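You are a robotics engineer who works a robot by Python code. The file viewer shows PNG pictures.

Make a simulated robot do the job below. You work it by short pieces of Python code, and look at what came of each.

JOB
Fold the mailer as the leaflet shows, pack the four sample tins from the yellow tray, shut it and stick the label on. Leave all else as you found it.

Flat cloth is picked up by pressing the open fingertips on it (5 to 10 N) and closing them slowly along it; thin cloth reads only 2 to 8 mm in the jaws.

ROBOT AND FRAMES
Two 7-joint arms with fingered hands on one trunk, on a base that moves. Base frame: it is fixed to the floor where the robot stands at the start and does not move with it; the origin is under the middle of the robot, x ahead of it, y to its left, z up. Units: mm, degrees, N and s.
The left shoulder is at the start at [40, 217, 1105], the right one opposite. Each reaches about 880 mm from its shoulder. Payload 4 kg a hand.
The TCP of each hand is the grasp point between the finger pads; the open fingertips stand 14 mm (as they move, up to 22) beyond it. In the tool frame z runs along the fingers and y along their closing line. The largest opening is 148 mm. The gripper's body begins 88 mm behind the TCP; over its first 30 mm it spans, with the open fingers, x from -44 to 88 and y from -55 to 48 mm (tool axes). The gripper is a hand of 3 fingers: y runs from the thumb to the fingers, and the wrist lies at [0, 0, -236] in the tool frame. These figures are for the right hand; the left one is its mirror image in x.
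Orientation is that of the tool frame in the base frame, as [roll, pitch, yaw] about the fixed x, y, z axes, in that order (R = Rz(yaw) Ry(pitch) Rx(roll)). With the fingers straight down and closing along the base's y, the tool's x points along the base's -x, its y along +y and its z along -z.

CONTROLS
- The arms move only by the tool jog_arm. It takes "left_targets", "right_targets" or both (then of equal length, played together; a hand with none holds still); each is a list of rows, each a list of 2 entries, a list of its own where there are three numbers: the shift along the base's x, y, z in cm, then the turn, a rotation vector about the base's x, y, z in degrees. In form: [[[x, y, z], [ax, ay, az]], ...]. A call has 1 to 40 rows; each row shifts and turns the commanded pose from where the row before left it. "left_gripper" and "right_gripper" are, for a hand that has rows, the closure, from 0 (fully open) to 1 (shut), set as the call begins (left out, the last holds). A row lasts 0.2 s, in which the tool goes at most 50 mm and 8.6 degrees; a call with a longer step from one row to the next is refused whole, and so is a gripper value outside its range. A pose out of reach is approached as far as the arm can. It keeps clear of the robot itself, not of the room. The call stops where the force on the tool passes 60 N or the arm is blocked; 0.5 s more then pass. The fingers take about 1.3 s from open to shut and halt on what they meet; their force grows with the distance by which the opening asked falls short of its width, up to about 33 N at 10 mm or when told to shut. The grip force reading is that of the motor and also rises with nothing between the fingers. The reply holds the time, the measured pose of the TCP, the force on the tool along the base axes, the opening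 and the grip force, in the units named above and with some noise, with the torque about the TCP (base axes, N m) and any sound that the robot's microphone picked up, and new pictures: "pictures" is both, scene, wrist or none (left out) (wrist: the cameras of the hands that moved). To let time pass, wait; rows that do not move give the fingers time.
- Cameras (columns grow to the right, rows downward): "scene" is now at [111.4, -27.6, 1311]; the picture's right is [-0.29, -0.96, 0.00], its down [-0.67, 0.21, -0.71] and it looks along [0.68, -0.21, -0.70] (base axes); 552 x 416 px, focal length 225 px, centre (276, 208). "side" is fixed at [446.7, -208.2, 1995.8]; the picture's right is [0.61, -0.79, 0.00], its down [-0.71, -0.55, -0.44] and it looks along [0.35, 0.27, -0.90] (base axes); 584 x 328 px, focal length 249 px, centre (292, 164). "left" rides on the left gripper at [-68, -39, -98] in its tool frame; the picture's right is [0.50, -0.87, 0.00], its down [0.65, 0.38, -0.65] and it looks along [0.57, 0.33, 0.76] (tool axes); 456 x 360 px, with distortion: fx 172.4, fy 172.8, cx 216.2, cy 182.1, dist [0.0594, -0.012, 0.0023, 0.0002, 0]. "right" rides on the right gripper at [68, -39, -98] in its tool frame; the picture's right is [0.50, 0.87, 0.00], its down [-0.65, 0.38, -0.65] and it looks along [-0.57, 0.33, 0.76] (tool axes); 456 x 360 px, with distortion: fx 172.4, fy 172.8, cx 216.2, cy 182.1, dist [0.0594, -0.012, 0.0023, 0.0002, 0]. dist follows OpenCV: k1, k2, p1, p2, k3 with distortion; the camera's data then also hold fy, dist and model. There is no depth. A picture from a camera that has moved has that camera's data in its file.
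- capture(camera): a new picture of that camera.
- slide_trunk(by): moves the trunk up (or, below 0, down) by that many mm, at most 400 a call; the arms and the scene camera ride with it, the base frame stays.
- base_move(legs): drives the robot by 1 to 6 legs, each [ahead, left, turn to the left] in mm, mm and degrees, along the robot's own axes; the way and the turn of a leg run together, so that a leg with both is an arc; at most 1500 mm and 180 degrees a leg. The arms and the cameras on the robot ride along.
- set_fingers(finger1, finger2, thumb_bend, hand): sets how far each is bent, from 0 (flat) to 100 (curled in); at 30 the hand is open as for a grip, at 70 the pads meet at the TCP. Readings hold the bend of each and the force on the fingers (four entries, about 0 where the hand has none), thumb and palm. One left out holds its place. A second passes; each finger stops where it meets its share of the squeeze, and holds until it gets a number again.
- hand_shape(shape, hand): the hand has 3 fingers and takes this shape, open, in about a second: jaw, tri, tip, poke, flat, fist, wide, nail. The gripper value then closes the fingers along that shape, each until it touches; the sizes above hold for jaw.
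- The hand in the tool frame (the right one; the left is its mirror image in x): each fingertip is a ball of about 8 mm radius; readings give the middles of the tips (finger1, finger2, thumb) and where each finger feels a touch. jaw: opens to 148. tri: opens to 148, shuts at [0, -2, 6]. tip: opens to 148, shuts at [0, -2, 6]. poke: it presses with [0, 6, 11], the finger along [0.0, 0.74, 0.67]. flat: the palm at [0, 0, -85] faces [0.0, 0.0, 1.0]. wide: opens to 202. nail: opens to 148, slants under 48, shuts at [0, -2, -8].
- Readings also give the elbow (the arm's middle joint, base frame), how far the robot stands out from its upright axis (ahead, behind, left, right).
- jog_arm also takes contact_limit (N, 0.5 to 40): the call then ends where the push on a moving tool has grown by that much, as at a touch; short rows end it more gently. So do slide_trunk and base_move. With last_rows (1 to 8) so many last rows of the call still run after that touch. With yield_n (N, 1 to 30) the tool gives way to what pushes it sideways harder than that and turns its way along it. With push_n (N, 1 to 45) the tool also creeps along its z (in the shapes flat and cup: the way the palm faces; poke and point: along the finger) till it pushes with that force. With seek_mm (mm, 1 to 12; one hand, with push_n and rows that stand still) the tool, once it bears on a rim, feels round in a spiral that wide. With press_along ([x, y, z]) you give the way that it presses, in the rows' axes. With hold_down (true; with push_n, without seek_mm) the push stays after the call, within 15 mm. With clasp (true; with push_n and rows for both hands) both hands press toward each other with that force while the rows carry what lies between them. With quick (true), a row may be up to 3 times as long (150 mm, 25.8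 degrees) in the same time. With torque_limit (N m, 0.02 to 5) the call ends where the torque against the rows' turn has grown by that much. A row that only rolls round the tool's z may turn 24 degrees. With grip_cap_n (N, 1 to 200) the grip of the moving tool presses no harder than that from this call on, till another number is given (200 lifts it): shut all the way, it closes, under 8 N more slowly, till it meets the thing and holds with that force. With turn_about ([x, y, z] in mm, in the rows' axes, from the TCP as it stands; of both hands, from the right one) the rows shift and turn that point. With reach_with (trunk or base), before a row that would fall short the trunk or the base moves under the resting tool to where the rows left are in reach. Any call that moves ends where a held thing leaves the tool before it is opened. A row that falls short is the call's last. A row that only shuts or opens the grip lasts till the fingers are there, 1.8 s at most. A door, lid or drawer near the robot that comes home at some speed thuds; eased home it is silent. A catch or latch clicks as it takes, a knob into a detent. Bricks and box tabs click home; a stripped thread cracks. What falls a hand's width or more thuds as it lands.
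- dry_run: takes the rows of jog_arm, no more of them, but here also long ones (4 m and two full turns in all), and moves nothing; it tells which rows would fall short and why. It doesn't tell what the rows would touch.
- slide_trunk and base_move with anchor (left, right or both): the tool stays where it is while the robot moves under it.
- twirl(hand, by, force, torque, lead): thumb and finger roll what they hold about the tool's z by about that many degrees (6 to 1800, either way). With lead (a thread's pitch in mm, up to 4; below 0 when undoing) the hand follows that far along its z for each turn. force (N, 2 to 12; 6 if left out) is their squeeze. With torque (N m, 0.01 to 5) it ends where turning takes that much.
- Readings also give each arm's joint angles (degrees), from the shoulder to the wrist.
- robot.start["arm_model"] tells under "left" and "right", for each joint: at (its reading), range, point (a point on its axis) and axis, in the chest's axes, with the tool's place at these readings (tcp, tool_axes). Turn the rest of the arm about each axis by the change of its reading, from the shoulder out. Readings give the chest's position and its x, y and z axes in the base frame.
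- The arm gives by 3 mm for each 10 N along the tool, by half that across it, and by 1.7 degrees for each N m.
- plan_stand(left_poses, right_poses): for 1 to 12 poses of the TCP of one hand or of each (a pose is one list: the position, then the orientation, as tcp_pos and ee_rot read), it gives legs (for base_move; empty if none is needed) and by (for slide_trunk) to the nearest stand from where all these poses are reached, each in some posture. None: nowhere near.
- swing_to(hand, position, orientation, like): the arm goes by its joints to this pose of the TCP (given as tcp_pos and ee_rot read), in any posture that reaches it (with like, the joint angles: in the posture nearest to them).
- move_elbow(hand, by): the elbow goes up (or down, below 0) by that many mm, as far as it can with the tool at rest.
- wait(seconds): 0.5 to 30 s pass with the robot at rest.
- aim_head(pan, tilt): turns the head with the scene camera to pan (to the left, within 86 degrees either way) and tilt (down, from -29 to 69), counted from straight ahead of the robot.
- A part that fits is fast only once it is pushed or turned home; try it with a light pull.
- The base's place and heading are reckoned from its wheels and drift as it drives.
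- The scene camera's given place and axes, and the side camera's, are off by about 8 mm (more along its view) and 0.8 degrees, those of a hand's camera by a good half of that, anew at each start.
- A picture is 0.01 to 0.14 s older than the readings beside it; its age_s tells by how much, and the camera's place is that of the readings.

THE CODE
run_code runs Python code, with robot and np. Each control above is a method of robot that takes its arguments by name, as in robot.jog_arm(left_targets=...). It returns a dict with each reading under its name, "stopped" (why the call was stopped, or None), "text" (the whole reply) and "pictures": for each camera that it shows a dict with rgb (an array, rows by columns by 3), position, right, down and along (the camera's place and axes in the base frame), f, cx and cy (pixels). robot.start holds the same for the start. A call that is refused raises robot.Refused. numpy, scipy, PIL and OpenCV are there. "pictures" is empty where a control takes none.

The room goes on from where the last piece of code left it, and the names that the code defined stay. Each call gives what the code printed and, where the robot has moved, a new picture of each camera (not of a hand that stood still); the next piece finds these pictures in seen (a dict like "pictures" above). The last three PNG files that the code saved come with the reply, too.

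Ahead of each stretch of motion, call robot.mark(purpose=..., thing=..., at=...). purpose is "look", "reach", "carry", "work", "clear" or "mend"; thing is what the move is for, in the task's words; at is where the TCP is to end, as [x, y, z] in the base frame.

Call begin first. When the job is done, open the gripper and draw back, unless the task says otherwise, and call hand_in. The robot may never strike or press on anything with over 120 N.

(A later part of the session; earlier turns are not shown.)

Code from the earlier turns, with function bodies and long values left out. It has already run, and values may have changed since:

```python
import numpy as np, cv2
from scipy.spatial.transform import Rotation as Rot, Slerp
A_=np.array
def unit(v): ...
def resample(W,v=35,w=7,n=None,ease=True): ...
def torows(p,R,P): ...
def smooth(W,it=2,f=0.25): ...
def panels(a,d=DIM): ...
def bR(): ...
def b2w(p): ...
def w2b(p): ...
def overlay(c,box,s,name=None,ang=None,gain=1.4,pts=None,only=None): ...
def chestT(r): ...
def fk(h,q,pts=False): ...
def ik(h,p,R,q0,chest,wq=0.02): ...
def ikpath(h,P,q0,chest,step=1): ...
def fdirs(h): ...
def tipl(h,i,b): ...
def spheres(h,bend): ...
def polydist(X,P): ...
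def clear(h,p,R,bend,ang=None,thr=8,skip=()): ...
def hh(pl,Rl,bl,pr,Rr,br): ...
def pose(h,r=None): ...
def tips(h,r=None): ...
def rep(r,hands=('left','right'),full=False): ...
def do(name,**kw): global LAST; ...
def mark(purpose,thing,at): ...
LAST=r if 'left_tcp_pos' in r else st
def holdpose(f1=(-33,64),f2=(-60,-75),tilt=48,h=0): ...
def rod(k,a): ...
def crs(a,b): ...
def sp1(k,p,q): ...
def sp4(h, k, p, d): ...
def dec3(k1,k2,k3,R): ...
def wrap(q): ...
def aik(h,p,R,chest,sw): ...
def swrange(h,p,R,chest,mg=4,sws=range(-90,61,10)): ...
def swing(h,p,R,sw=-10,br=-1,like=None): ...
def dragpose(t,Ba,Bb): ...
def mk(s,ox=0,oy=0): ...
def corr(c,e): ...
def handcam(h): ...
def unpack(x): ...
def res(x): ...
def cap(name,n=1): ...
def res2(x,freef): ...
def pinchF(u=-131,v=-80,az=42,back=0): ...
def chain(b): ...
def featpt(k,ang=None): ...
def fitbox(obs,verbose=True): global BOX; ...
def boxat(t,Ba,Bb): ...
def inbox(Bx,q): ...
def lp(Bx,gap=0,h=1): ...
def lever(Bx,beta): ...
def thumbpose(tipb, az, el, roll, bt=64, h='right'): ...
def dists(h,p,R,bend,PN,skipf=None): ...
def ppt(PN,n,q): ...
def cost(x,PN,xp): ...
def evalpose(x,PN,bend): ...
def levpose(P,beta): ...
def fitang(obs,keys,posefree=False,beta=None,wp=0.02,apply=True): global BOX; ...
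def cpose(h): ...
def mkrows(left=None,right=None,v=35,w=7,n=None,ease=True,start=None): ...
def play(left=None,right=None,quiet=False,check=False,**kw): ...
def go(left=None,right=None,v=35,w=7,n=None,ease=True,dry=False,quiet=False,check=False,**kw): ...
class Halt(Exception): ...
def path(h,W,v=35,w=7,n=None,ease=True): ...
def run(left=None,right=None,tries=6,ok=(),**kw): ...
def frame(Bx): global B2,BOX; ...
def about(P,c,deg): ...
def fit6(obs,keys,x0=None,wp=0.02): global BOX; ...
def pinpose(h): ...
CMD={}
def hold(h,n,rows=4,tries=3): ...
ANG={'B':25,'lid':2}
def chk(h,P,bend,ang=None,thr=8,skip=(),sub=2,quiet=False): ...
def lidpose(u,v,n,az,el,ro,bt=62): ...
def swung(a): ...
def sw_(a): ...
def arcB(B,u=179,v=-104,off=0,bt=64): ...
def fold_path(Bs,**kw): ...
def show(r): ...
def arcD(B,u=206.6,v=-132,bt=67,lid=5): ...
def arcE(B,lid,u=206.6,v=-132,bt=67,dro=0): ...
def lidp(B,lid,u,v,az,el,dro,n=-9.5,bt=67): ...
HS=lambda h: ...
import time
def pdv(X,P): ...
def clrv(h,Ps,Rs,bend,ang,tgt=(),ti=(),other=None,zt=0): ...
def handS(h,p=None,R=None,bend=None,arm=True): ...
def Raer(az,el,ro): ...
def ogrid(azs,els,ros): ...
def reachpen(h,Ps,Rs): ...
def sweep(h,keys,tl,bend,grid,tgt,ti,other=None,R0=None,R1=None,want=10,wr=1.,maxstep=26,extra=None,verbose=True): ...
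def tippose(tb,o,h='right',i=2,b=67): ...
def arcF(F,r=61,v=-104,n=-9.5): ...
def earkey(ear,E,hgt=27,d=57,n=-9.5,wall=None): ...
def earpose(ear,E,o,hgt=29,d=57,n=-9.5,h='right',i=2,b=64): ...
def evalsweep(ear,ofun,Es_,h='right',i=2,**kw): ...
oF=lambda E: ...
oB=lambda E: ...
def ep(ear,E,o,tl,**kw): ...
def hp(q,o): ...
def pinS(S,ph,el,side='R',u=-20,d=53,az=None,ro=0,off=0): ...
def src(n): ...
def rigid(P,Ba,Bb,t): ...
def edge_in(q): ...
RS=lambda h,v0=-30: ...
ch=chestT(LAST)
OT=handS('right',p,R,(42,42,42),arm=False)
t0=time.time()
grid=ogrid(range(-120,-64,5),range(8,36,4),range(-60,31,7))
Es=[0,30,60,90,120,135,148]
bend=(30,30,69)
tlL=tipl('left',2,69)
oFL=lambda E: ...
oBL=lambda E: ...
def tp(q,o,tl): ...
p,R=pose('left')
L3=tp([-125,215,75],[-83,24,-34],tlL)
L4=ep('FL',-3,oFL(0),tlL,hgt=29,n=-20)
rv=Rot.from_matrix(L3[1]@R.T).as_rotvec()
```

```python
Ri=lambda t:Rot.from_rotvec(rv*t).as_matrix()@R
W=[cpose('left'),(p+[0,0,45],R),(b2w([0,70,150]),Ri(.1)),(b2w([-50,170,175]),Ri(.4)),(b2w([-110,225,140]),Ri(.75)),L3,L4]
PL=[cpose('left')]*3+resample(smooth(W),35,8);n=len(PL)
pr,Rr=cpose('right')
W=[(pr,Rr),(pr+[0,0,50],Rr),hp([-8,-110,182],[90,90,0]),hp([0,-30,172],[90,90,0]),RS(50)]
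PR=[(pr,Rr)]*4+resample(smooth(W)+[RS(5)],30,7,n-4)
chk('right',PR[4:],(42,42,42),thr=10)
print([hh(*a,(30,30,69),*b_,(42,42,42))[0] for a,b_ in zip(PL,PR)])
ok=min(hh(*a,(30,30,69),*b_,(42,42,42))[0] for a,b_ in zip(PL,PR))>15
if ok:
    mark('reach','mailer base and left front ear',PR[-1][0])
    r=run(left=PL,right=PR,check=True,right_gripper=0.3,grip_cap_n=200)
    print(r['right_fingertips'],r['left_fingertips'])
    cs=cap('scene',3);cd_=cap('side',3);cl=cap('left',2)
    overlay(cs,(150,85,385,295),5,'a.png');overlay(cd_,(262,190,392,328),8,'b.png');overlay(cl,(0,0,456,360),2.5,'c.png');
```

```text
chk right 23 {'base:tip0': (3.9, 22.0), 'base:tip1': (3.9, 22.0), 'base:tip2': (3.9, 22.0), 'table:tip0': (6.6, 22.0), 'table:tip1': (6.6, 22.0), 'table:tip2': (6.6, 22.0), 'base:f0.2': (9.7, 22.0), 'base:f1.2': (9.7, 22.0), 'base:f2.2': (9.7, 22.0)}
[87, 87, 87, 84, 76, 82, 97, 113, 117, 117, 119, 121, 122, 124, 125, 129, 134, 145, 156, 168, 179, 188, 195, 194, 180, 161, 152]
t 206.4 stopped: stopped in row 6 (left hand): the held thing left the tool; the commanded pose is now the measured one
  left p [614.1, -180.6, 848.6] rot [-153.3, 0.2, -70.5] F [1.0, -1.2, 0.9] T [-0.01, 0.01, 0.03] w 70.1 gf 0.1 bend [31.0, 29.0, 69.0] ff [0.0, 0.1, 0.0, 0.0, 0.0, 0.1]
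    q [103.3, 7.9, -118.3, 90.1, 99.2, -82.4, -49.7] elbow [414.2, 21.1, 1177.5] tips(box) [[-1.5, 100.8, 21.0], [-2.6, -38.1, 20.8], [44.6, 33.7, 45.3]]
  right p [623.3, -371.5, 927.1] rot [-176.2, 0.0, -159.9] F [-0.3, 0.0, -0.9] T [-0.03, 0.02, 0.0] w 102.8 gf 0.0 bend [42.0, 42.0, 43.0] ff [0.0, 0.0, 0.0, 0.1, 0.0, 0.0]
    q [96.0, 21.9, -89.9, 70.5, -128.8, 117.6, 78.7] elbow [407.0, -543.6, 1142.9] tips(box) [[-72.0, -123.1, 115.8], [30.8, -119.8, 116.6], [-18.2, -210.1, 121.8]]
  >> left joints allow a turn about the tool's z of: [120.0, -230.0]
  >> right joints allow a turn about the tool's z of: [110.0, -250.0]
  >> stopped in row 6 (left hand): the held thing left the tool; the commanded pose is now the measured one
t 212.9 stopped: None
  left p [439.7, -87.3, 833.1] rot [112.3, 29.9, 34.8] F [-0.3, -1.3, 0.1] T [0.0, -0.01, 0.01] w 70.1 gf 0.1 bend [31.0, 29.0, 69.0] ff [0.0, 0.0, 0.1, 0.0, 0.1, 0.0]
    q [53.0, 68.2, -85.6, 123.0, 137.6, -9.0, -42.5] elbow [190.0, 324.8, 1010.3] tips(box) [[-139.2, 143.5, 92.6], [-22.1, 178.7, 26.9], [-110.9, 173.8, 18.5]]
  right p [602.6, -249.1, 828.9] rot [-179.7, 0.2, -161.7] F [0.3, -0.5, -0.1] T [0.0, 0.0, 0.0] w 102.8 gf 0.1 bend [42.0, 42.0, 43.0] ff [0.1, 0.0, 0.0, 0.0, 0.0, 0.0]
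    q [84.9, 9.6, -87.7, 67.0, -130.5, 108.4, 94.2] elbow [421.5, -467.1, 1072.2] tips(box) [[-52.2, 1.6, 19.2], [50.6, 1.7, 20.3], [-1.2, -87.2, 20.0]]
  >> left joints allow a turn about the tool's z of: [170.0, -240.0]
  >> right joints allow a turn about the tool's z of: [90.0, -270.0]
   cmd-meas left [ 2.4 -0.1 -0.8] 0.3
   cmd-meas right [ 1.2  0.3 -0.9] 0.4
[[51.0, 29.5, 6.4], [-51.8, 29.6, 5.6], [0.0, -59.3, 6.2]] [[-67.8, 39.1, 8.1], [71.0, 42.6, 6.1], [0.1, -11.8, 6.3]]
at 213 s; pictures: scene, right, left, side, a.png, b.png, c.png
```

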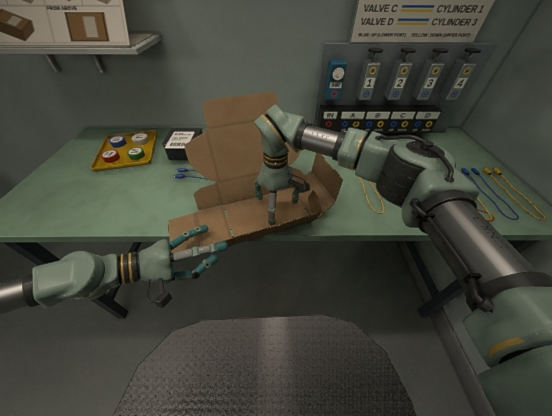

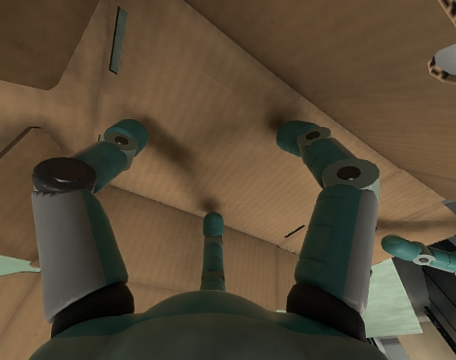

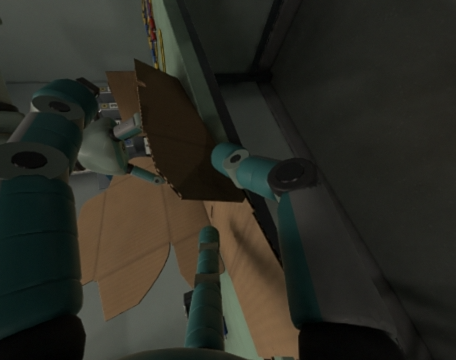

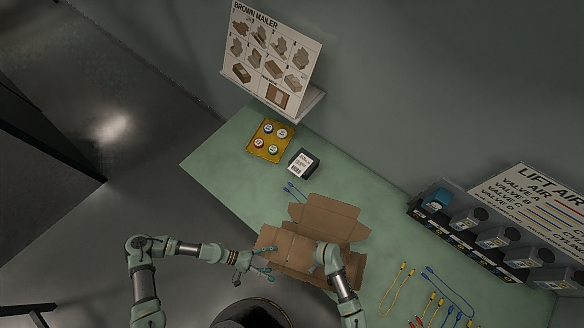

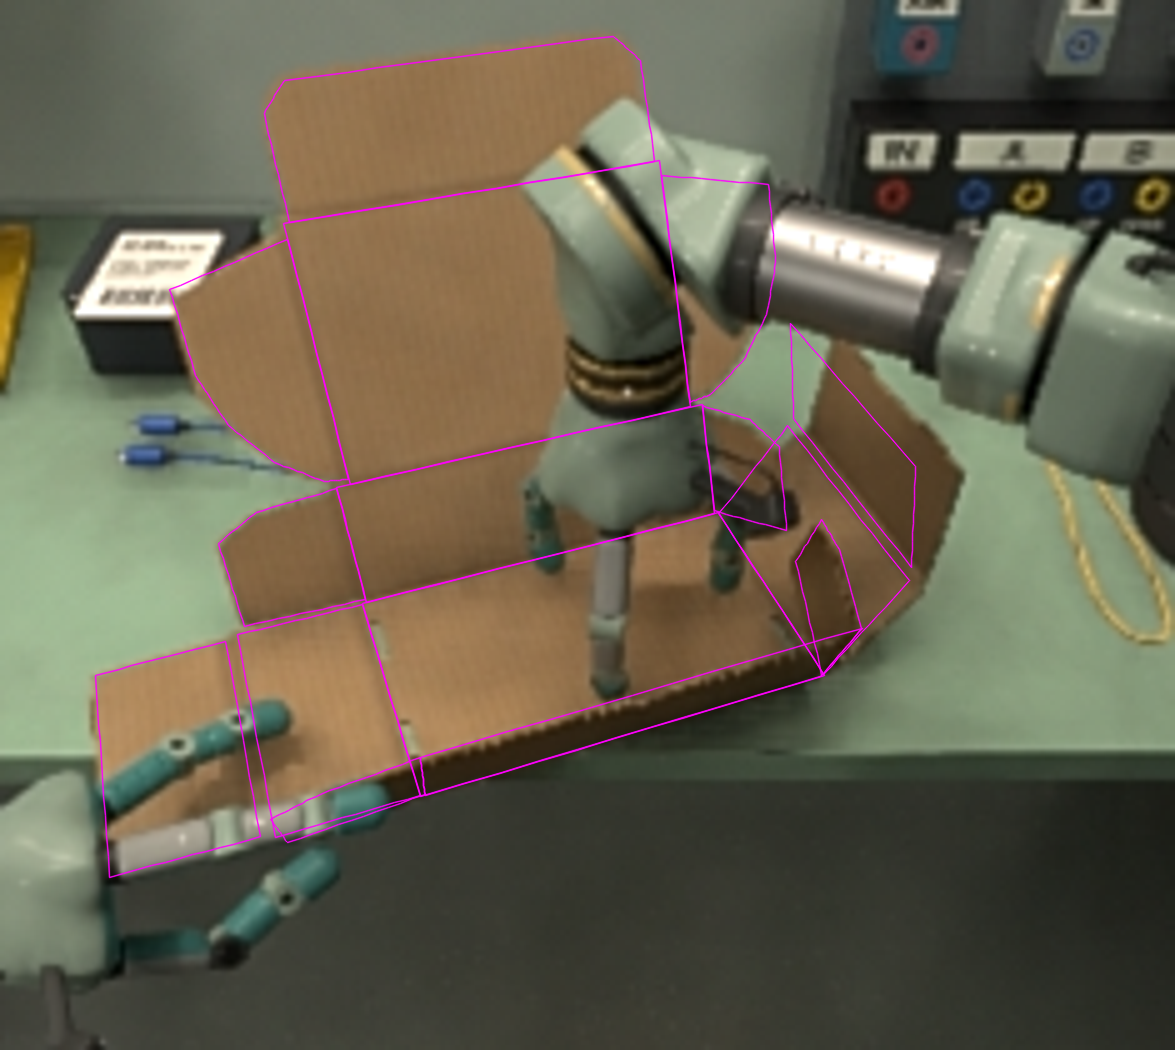

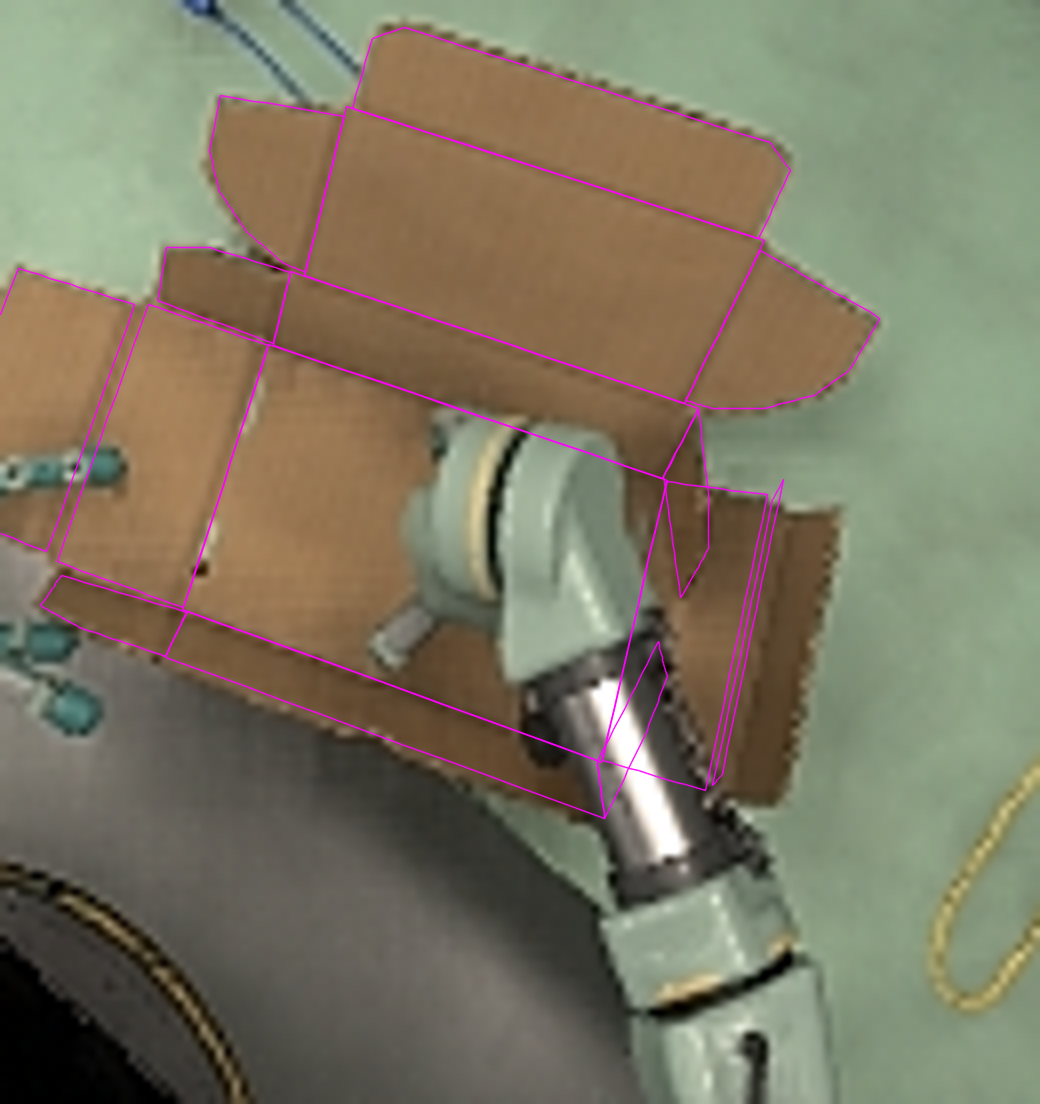

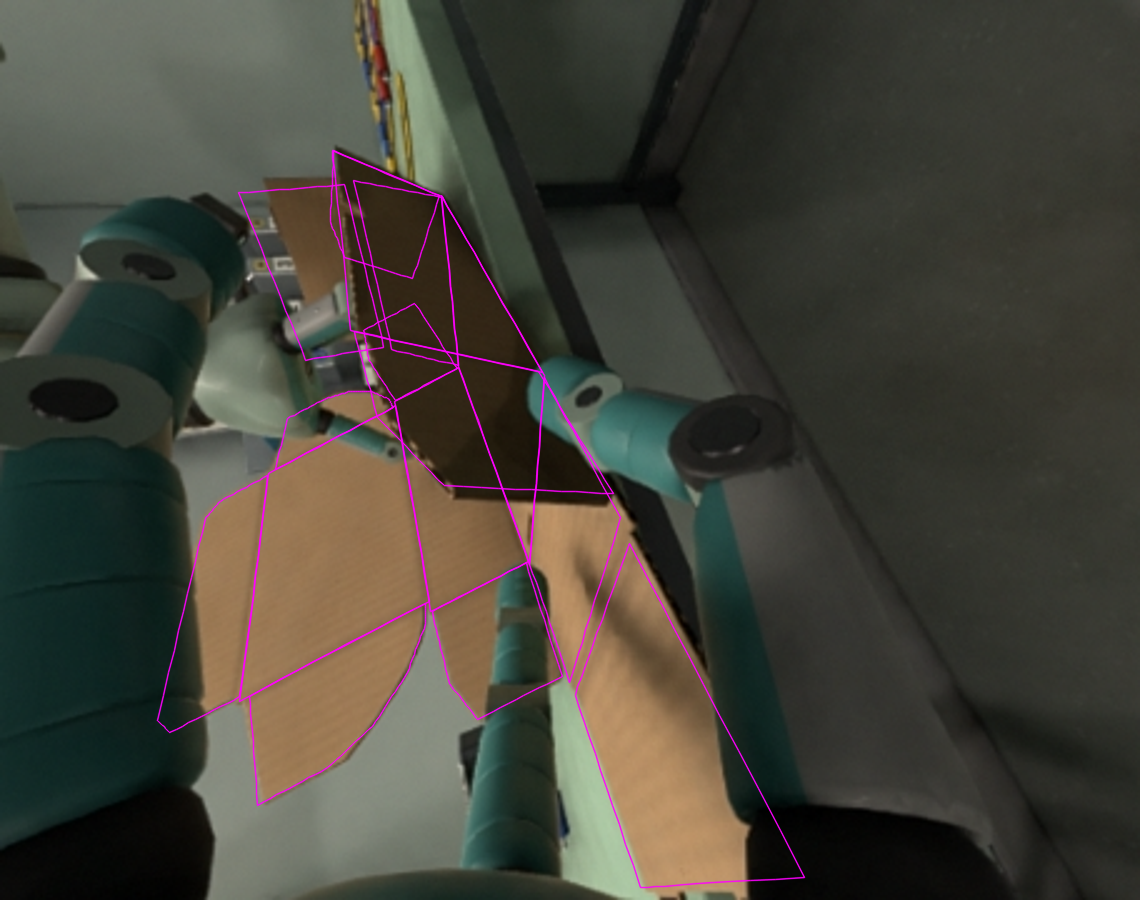

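```python
ANG.update({'SR':49,'IR':30,'FL':-0.5})
RS=lambda h,v0=-30:hp([0,v0,8+h],[90,90,0])
mark('work','mailer base',RS(0)[0])
r=run(right=path('right',[RS(0)],v=6),quiet=True)
r=hold('right',18)
tlL=A_(LAST['left_fingertips'][2],float)
Ws=[ep('FL',E,oFL(E),tlL,hgt=29) for E in range(0,151,5)]
Ps=path('left',Ws,v=15,w=7)
for E in (0,60,120,135,150): print(E,clear('left',*ep('FL',E,oFL(E),tlL,hgt=29),bend,{**ANG,'FL':E},thr=9))
mark('work','mailer left front ear',Ws[-1][0])
r=run(left=Ps+[Ps[-1]],check=True);print(r['left_fingertips'],r.get('right_still pressing with'))
ANG['FL']=148
cs=cap('scene',3);cd_=cap('side',3);cl=cap('left',2)
overlay(cs,(150,85,385,295),5,'a.png');overlay(cl,(0,0,456,360),2.5,'c.png');
```

```text
t 215.1 stopped: None
  right p [602.1, -251.0, 816.3] rot [179.5, 0.2, -161.6] F [1.1, -2.1, 18.1] T [0.32, 0.31, 0.05] w 101.5 gf 0.0 bend [42.0, 42.0, 42.0] ff [10.3, 6.2, 0.0, 0.1, 0.8, 0.0]
    q [83.4, 9.4, -87.4, 65.6, -130.3, 106.9, 93.7] elbow [421.9, -466.7, 1064.2] tips(box) [[-54.7, -0.4, 8.0], [49.5, -0.1, 8.8], [-2.1, -89.3, 8.3]]
  >> left_mean force: [0.38, 0.0, 0.08]
  >> right_mean force: [0.49, -1.37, 12.98]
  >> right_still pressing with: 18
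  >> right_touch: [[53.4, 30.6, 14.3], [-53.3, 29.8, 13.6], [1.0, -65.1, 12.5]]
  >> right joints allow a turn about the tool's z of: [90.0, -270.0]
0 {'FL:f2.2': 1.8, 'FL:tip2': 0.1}
60 {'FL:f2.2': 5.8, 'FL:tip2': 0.3}
120 {'FL:f2.2': 4.6, 'FL:tip2': 0.7}
135 {'FL:f2.2': 3.4, 'FL:tip2': 0.8}
150 {'FL:f2.1': 7.0, 'FL:f2.2': 1.9, 'FL:tip2': 0.8}
t 218.7 stopped: None
  left p [525.6, -165.5, 855.7] rot [109.0, 30.5, 26.2] F [-0.2, -0.1, -0.8] T [-0.03, -0.03, -0.01] w 76.7 gf 0.2 bend [31.0, 29.0, 62.0] ff [0.0, 0.0, 0.0, 0.0, 0.6, 0.1]
    q [56.0, 49.7, -76.3, 105.0, 134.0, -24.7, -27.9] elbow [274.7, 255.7, 967.6] tips(box) [[-85.9, 49.9, 116.7], [34.5, 67.3, 49.7], [-59.4, 76.7, 33.5]]
  >> left_touch: [-, -, [-5.0, -29.2, 8.2]]
  >> right_still pressing with: 18
  >> right_touch: [[54.6, 29.8, 15.0], [-55.7, 30.0, 14.7], [-0.3, -64.2, 14.1]]
  >> left joints allow a turn about the tool's z of: [170.0, -230.0]
   cmd-meas left [ 1.2  0.1 -0.6] 0.3
[[-67.8, 39.1, 8.1], [71.0, 42.6, 6.1], [0.2, -21.8, 4.8]] 18
at 220 s; pictures: scene, right, left, side, a.png, c.png
```

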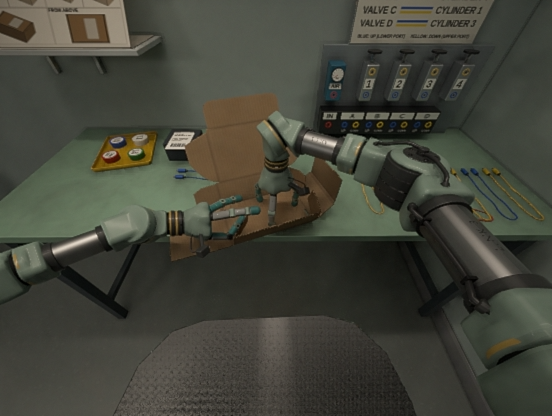

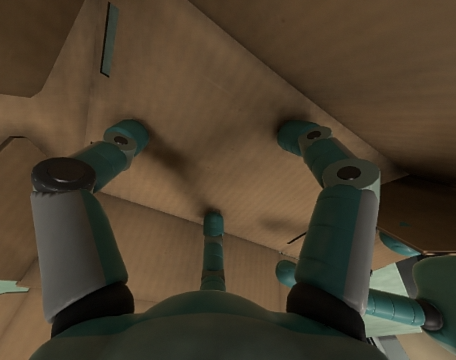

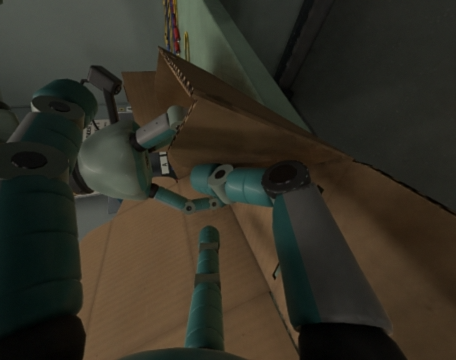

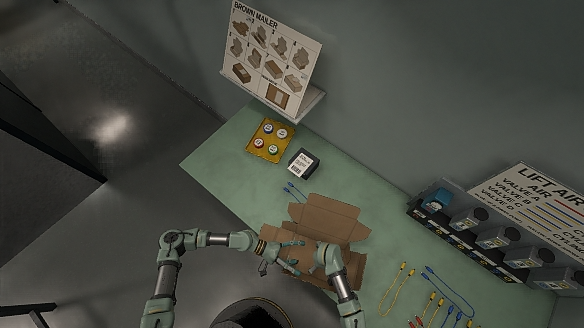

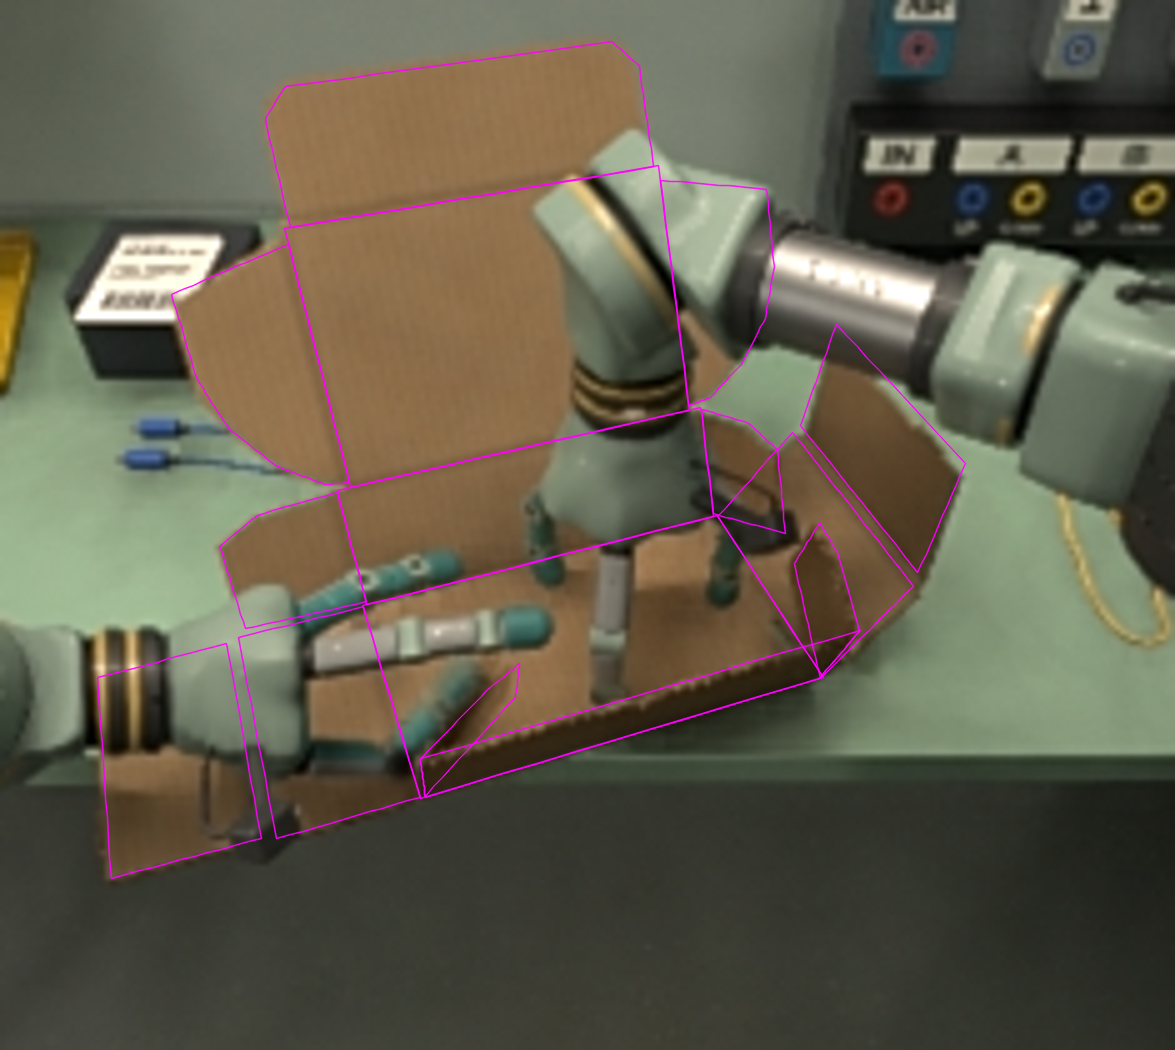

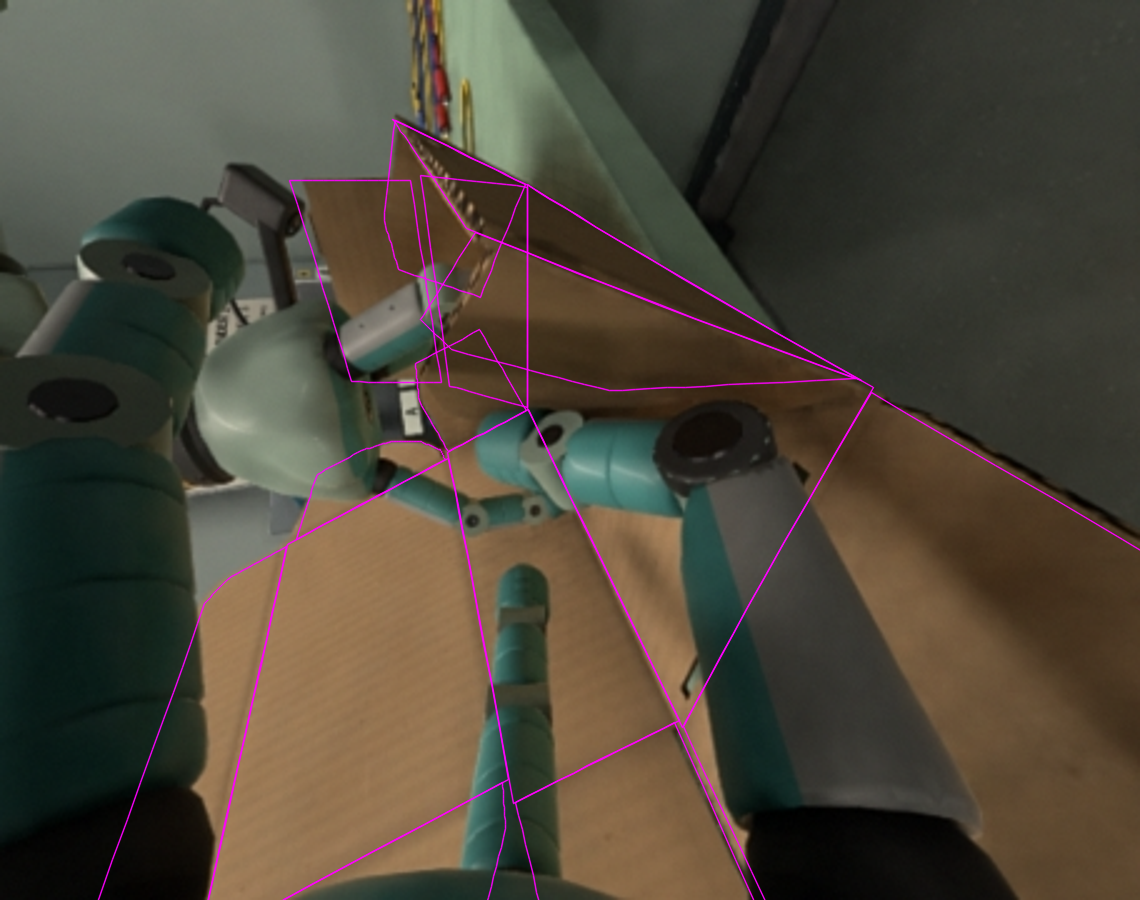

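```python
ANG['F']=67
tl=A_(LAST['left_fingertips'][2],float)
Wb=[cpose('left')]+[ep('FL',E,oFL(E),tl,hgt=29,n=-11) for E in (135,115,95)]+[tp([-24,168,42],[-94,17,-34],tl),tp([-10,222,44],[-96,19,-36],tl),tp([40,232,44],[-98,20,-38],tl),tp([118,226,38],oBL(0),tl),ep('BL',-2,oBL(0),tl,hgt=33,n=-21)]
Pb=resample(smooth(Wb),28,7)
ANG['FL']=80
o1=chk('left',Pb[5:],(31,29,62),thr=12);o2=chk('left',Pb[5:],(31,29,69),thr=12)
print([hh(*a,(30,30,64),*pose('right'),(42,42,42))[0] for a in Pb[:6]])
if min(v[0] for v in list(o1.values())+list(o2.values()))>2:
    mark('reach','mailer left back ear',Pb[-1][0])
    r=run(left=Pb,check=True);print(r['left_fingertips'],r.get('right_still pressing with'))
    cs=cap('scene',3);cd_=cap('side',3);cl=cap('left',2)
    overlay(cs,(150,85,385,295),5,'a.png');overlay(cl,(0,0,456,360),2.5,'c.png');
```

```text
chk left 8 {'BL:tip1': (7.2, 0.5), 'BL:f2.2': (10.6, 7.0), 'table:f2.1': (11.6, 7.0), 'BL:tip2': (11.8, 5.5), 'table:f2.2': (11.8, 7.0), 'table:tip2': (11.9, 7.0)}
  chk left 8 {'BL:tip1': (7.2, 0.5)}
[56, 76, 99, 123, 147, 169]
t 222.8 stopped: None
  left p [658.0, -22.1, 842.7] rot [116.7, 35.7, 24.6] F [-0.4, 0.1, 0.5] T [0.0, 0.0, 0.01] w 62.9 gf 0.1 bend [31.0, 29.0, 73.0] ff [0.0, 0.0, 0.0, 0.1, 0.1, 0.0]
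    q [57.3, 29.7, -35.5, 41.7, 144.8, -101.1, -17.7] elbow [344.2, 164.2, 951.8] tips(box) [[88.9, 141.5, 104.7], [203.2, 154.3, 26.9], [126.1, 174.7, 45.4]]
  >> right_still pressing with: 18
  >> right_touch: [[55.2, 30.1, 14.4], [-56.3, 29.3, 14.1], [-1.1, -64.9, 14.5]]
  >> left joints allow a turn about the tool's z of: [170.0, -200.0]
   cmd-meas left [ 1.2 -0.6 -1. ] 0.5
[[-67.8, 39.1, 8.1], [71.0, 42.6, 6.1], [-0.2, 4.3, -6.8]] 18
at 223 s; pictures: scene, left, side, a.png, c.png
```

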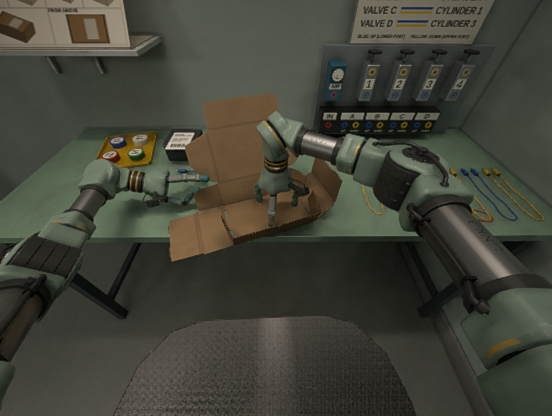

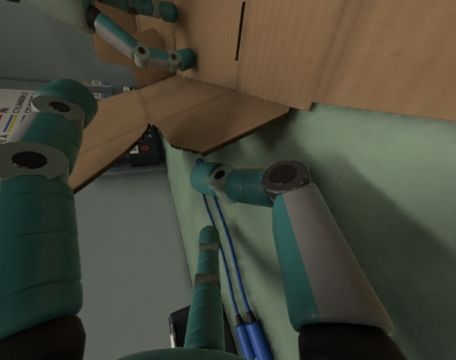

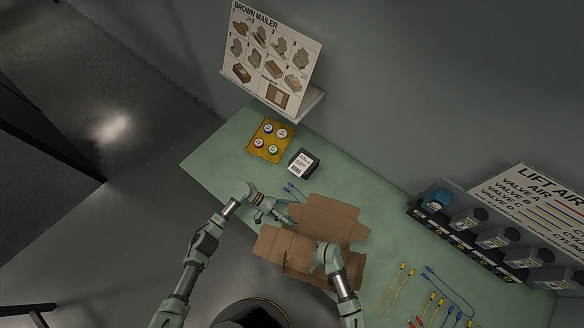

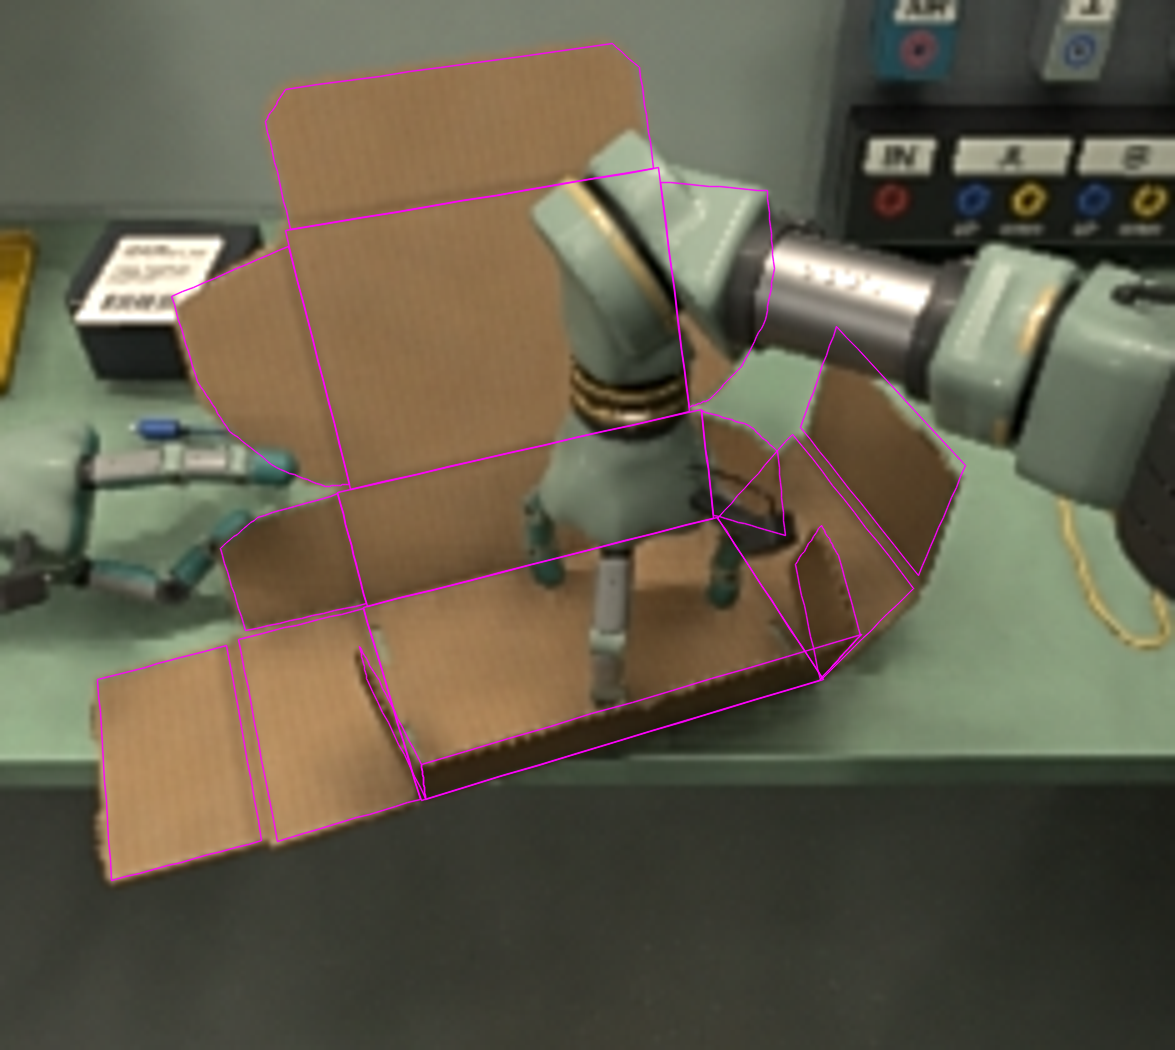

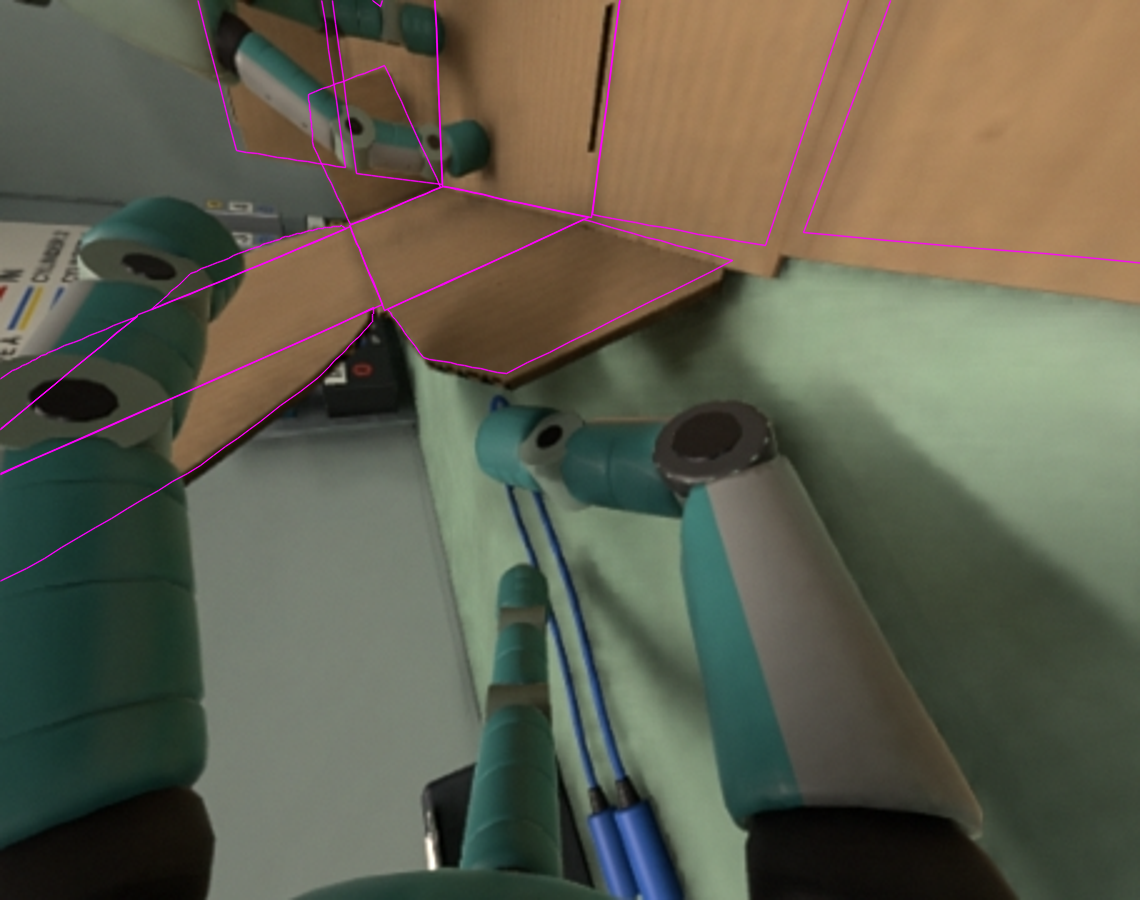

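```python
r=robot.capture(camera='left');print(r.get('left_fingertips'),r.get('left_bend'))
print(chain(79),tipl('left',2,79))
tl=A_(LAST['left_fingertips'][2],float);bend=(31,29,80)
OT=handS('right',arm=False)
grid=ogrid(range(-120,-79,5),range(8,36,4),range(-67,-10,7))
Es=[0,30,60,90,120,135,148]
keys=[(b2w(t),a) for t,a in [earkey('BL',E,hgt=h_) for E,h_ in zip(Es,[44,40,36,34,32,32,32])]]
sweep('left',keys,tl,bend,grid,('BL',),(2,),OT,want=12,R0=pose('left')[1]);
```

```text
None None
[[ 37.  -90. ]
 [ 43.1 -40.4]
 [ 18.7 -19.7]
 [ -0.7  -3.9]] [ 0.   0.7 -3.9]
(31, 29, 80) cost 53 [-105, 32, -25]:9(f2.1) [-105, 28, -32]:11(f2.2) [-105, 20, -39]:12(f2.2) [-105, 16, -46]:10(f1.2) [-110, 8, -46]:7(f1.0) [-110, 8, -46]:8(f1.0) [-105, 12, -46]:9(f2.1)
at 223 s; pictures: none, as the robot has not moved
```

```python
mark('work','mailer left back ear',ep('BL',150,oBL(150),tipl('left',2,66),hgt=29)[0])
r=do('set_fingers',thumb_bend=66,hand='left');print(r['left_fingertips'],r['left_bend'],w2b(tips('left')),r.get('right_still pressing with'))
cl=cap('left',2);overlay(cl,(0,0,456,360),2.5,'c.png');
```

```text
[[-67.8, 39.1, 8.1], [71.0, 42.6, 6.1], [0.4, -14.8, 6.3]] [31.0, 29.0, 66.0] [[ 88.9 141.2 104.7]
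 [203.2 154.   26.9]
 [113.6 169.9  26.4]] 18
at 224 s; pictures: scene, left, side, c.png
```

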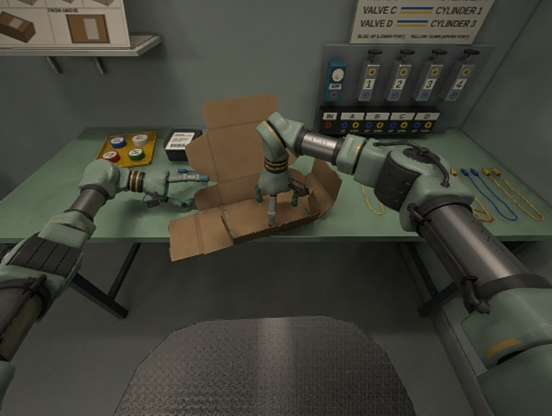

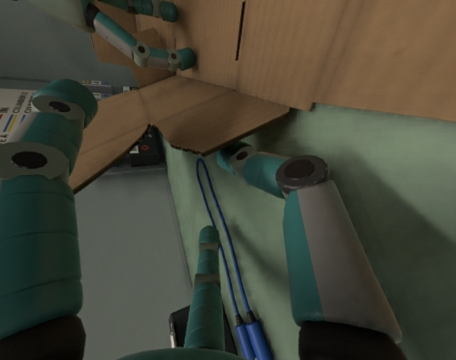

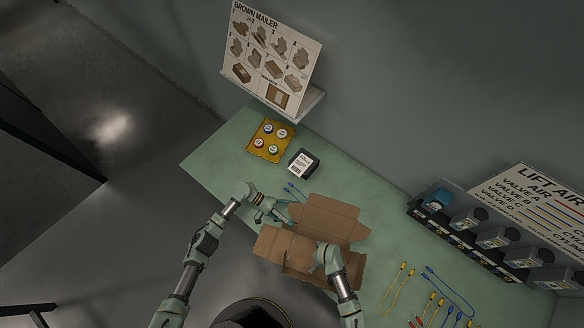

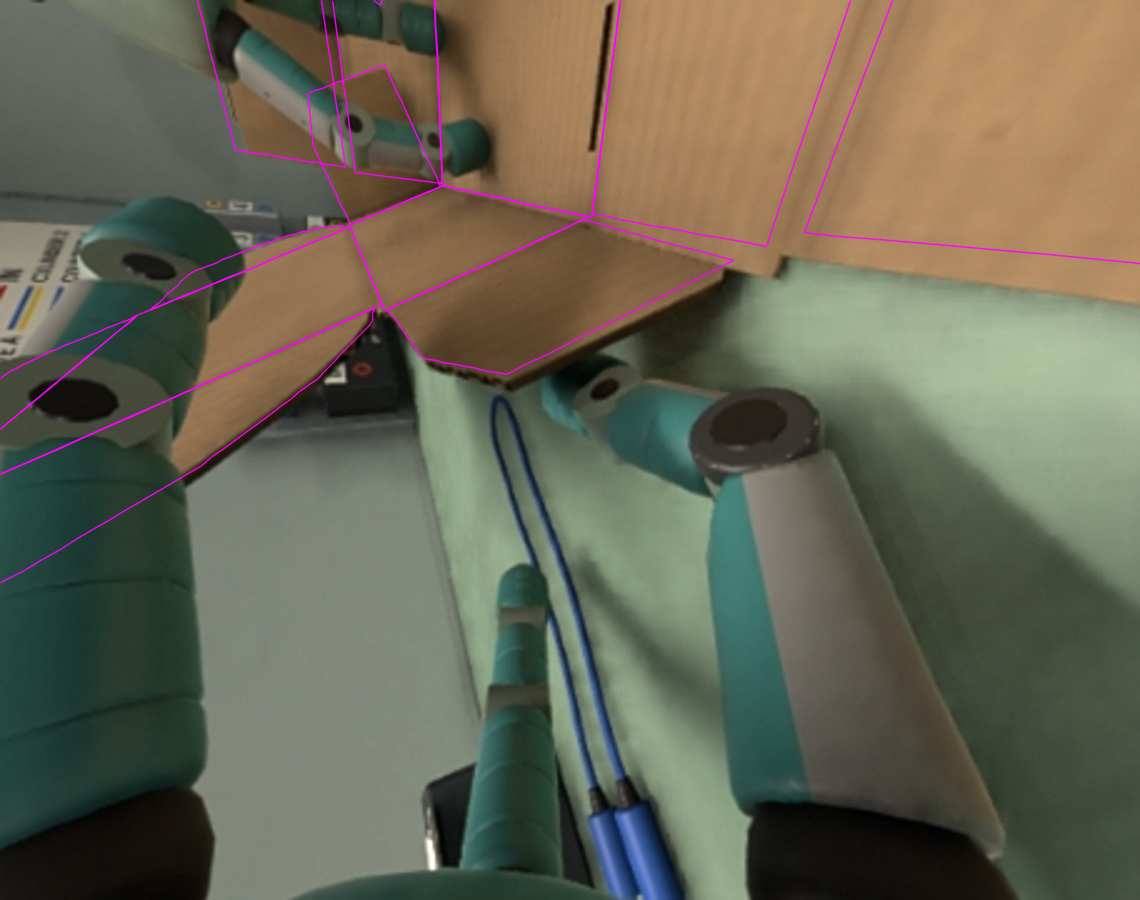

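```python
tl=A_(LAST['left_fingertips'][2],float);bend=(31,29,67)
Ws=[ep('BL',E,oBL(E),tl,hgt=np.interp(E,[0,60],[32,29])) for E in range(0,151,5)]
for E in (0,30,60,90,120,135,150): print(E,clear('left',*Ws[E//5],bend,{**ANG,'BL':E},thr=11),hh(*Ws[E//5],bend,*pose('right'),(42,42,42))[0])
Ps=path('left',Ws,v=15,w=7)
r=run(left=Ps+[Ps[-1]],check=True);print(r['left_fingertips'],r.get('right_still pressing with'))
ANG['BL']=148
cs=cap('scene',3);cd_=cap('side',3);cl=cap('left',2)
overlay(cs,(150,85,385,295),5,'a.png');overlay(cl,(0,0,456,360),2.5,'c.png');
```

```text
0 {'BL:f2.1': 6.8, 'BL:f2.2': -2.0, 'BL:tip2': 0.2} 137
30 {'BL:f2.2': 1.7, 'BL:tip2': -0.4} 137
60 {'BL:f2.2': 3.9, 'BL:tip2': -0.7} 118
90 {'BL:f2.2': 4.9, 'BL:tip2': -0.7} 91
120 {'BL:f2.2': 4.7, 'BL:tip2': -0.4} 66
135 {'BL:f2.2': 4.2, 'BL:tip2': -0.1} 55
150 {'BL:f2.2': 3.3, 'BL:tip2': 0.2} 45
t 228.5 stopped: None
  left p [631.4, -130.1, 857.8] rot [107.3, 44.1, 20.3] F [-0.6, 0.0, -0.2] T [-0.02, 0.02, 0.0] w 68.5 gf 0.5 bend [31.0, 29.0, 67.0] ff [0.0, 0.1, 0.0, 0.0, 0.6, 0.0]
    q [46.7, 25.4, -31.3, 62.7, 138.1, -84.8, -7.6] elbow [320.6, 142.3, 896.6] tips(box) [[39.8, 55.9, 127.1], [142.1, 60.2, 33.3], [57.2, 75.6, 48.6]]
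  >> left_touch: [-, -, [4.9, -9.1, 12.2]]
  >> right_still pressing with: 18
  >> right_touch: [[53.5, 30.5, 13.5], [-49.0, 28.6, 13.3], [1.9, -61.9, 14.2]]
  >> left joints allow a turn about the tool's z of: [180.0, -190.0]
   cmd-meas left [ 2.  -1.  -1.9] 0.8
[[-67.8, 39.1, 8.1], [71.0, 42.6, 6.1], [-0.2, -8.4, 2.8]] 18
at 229 s; pictures: scene, right, left, side, a.png, c.png
```

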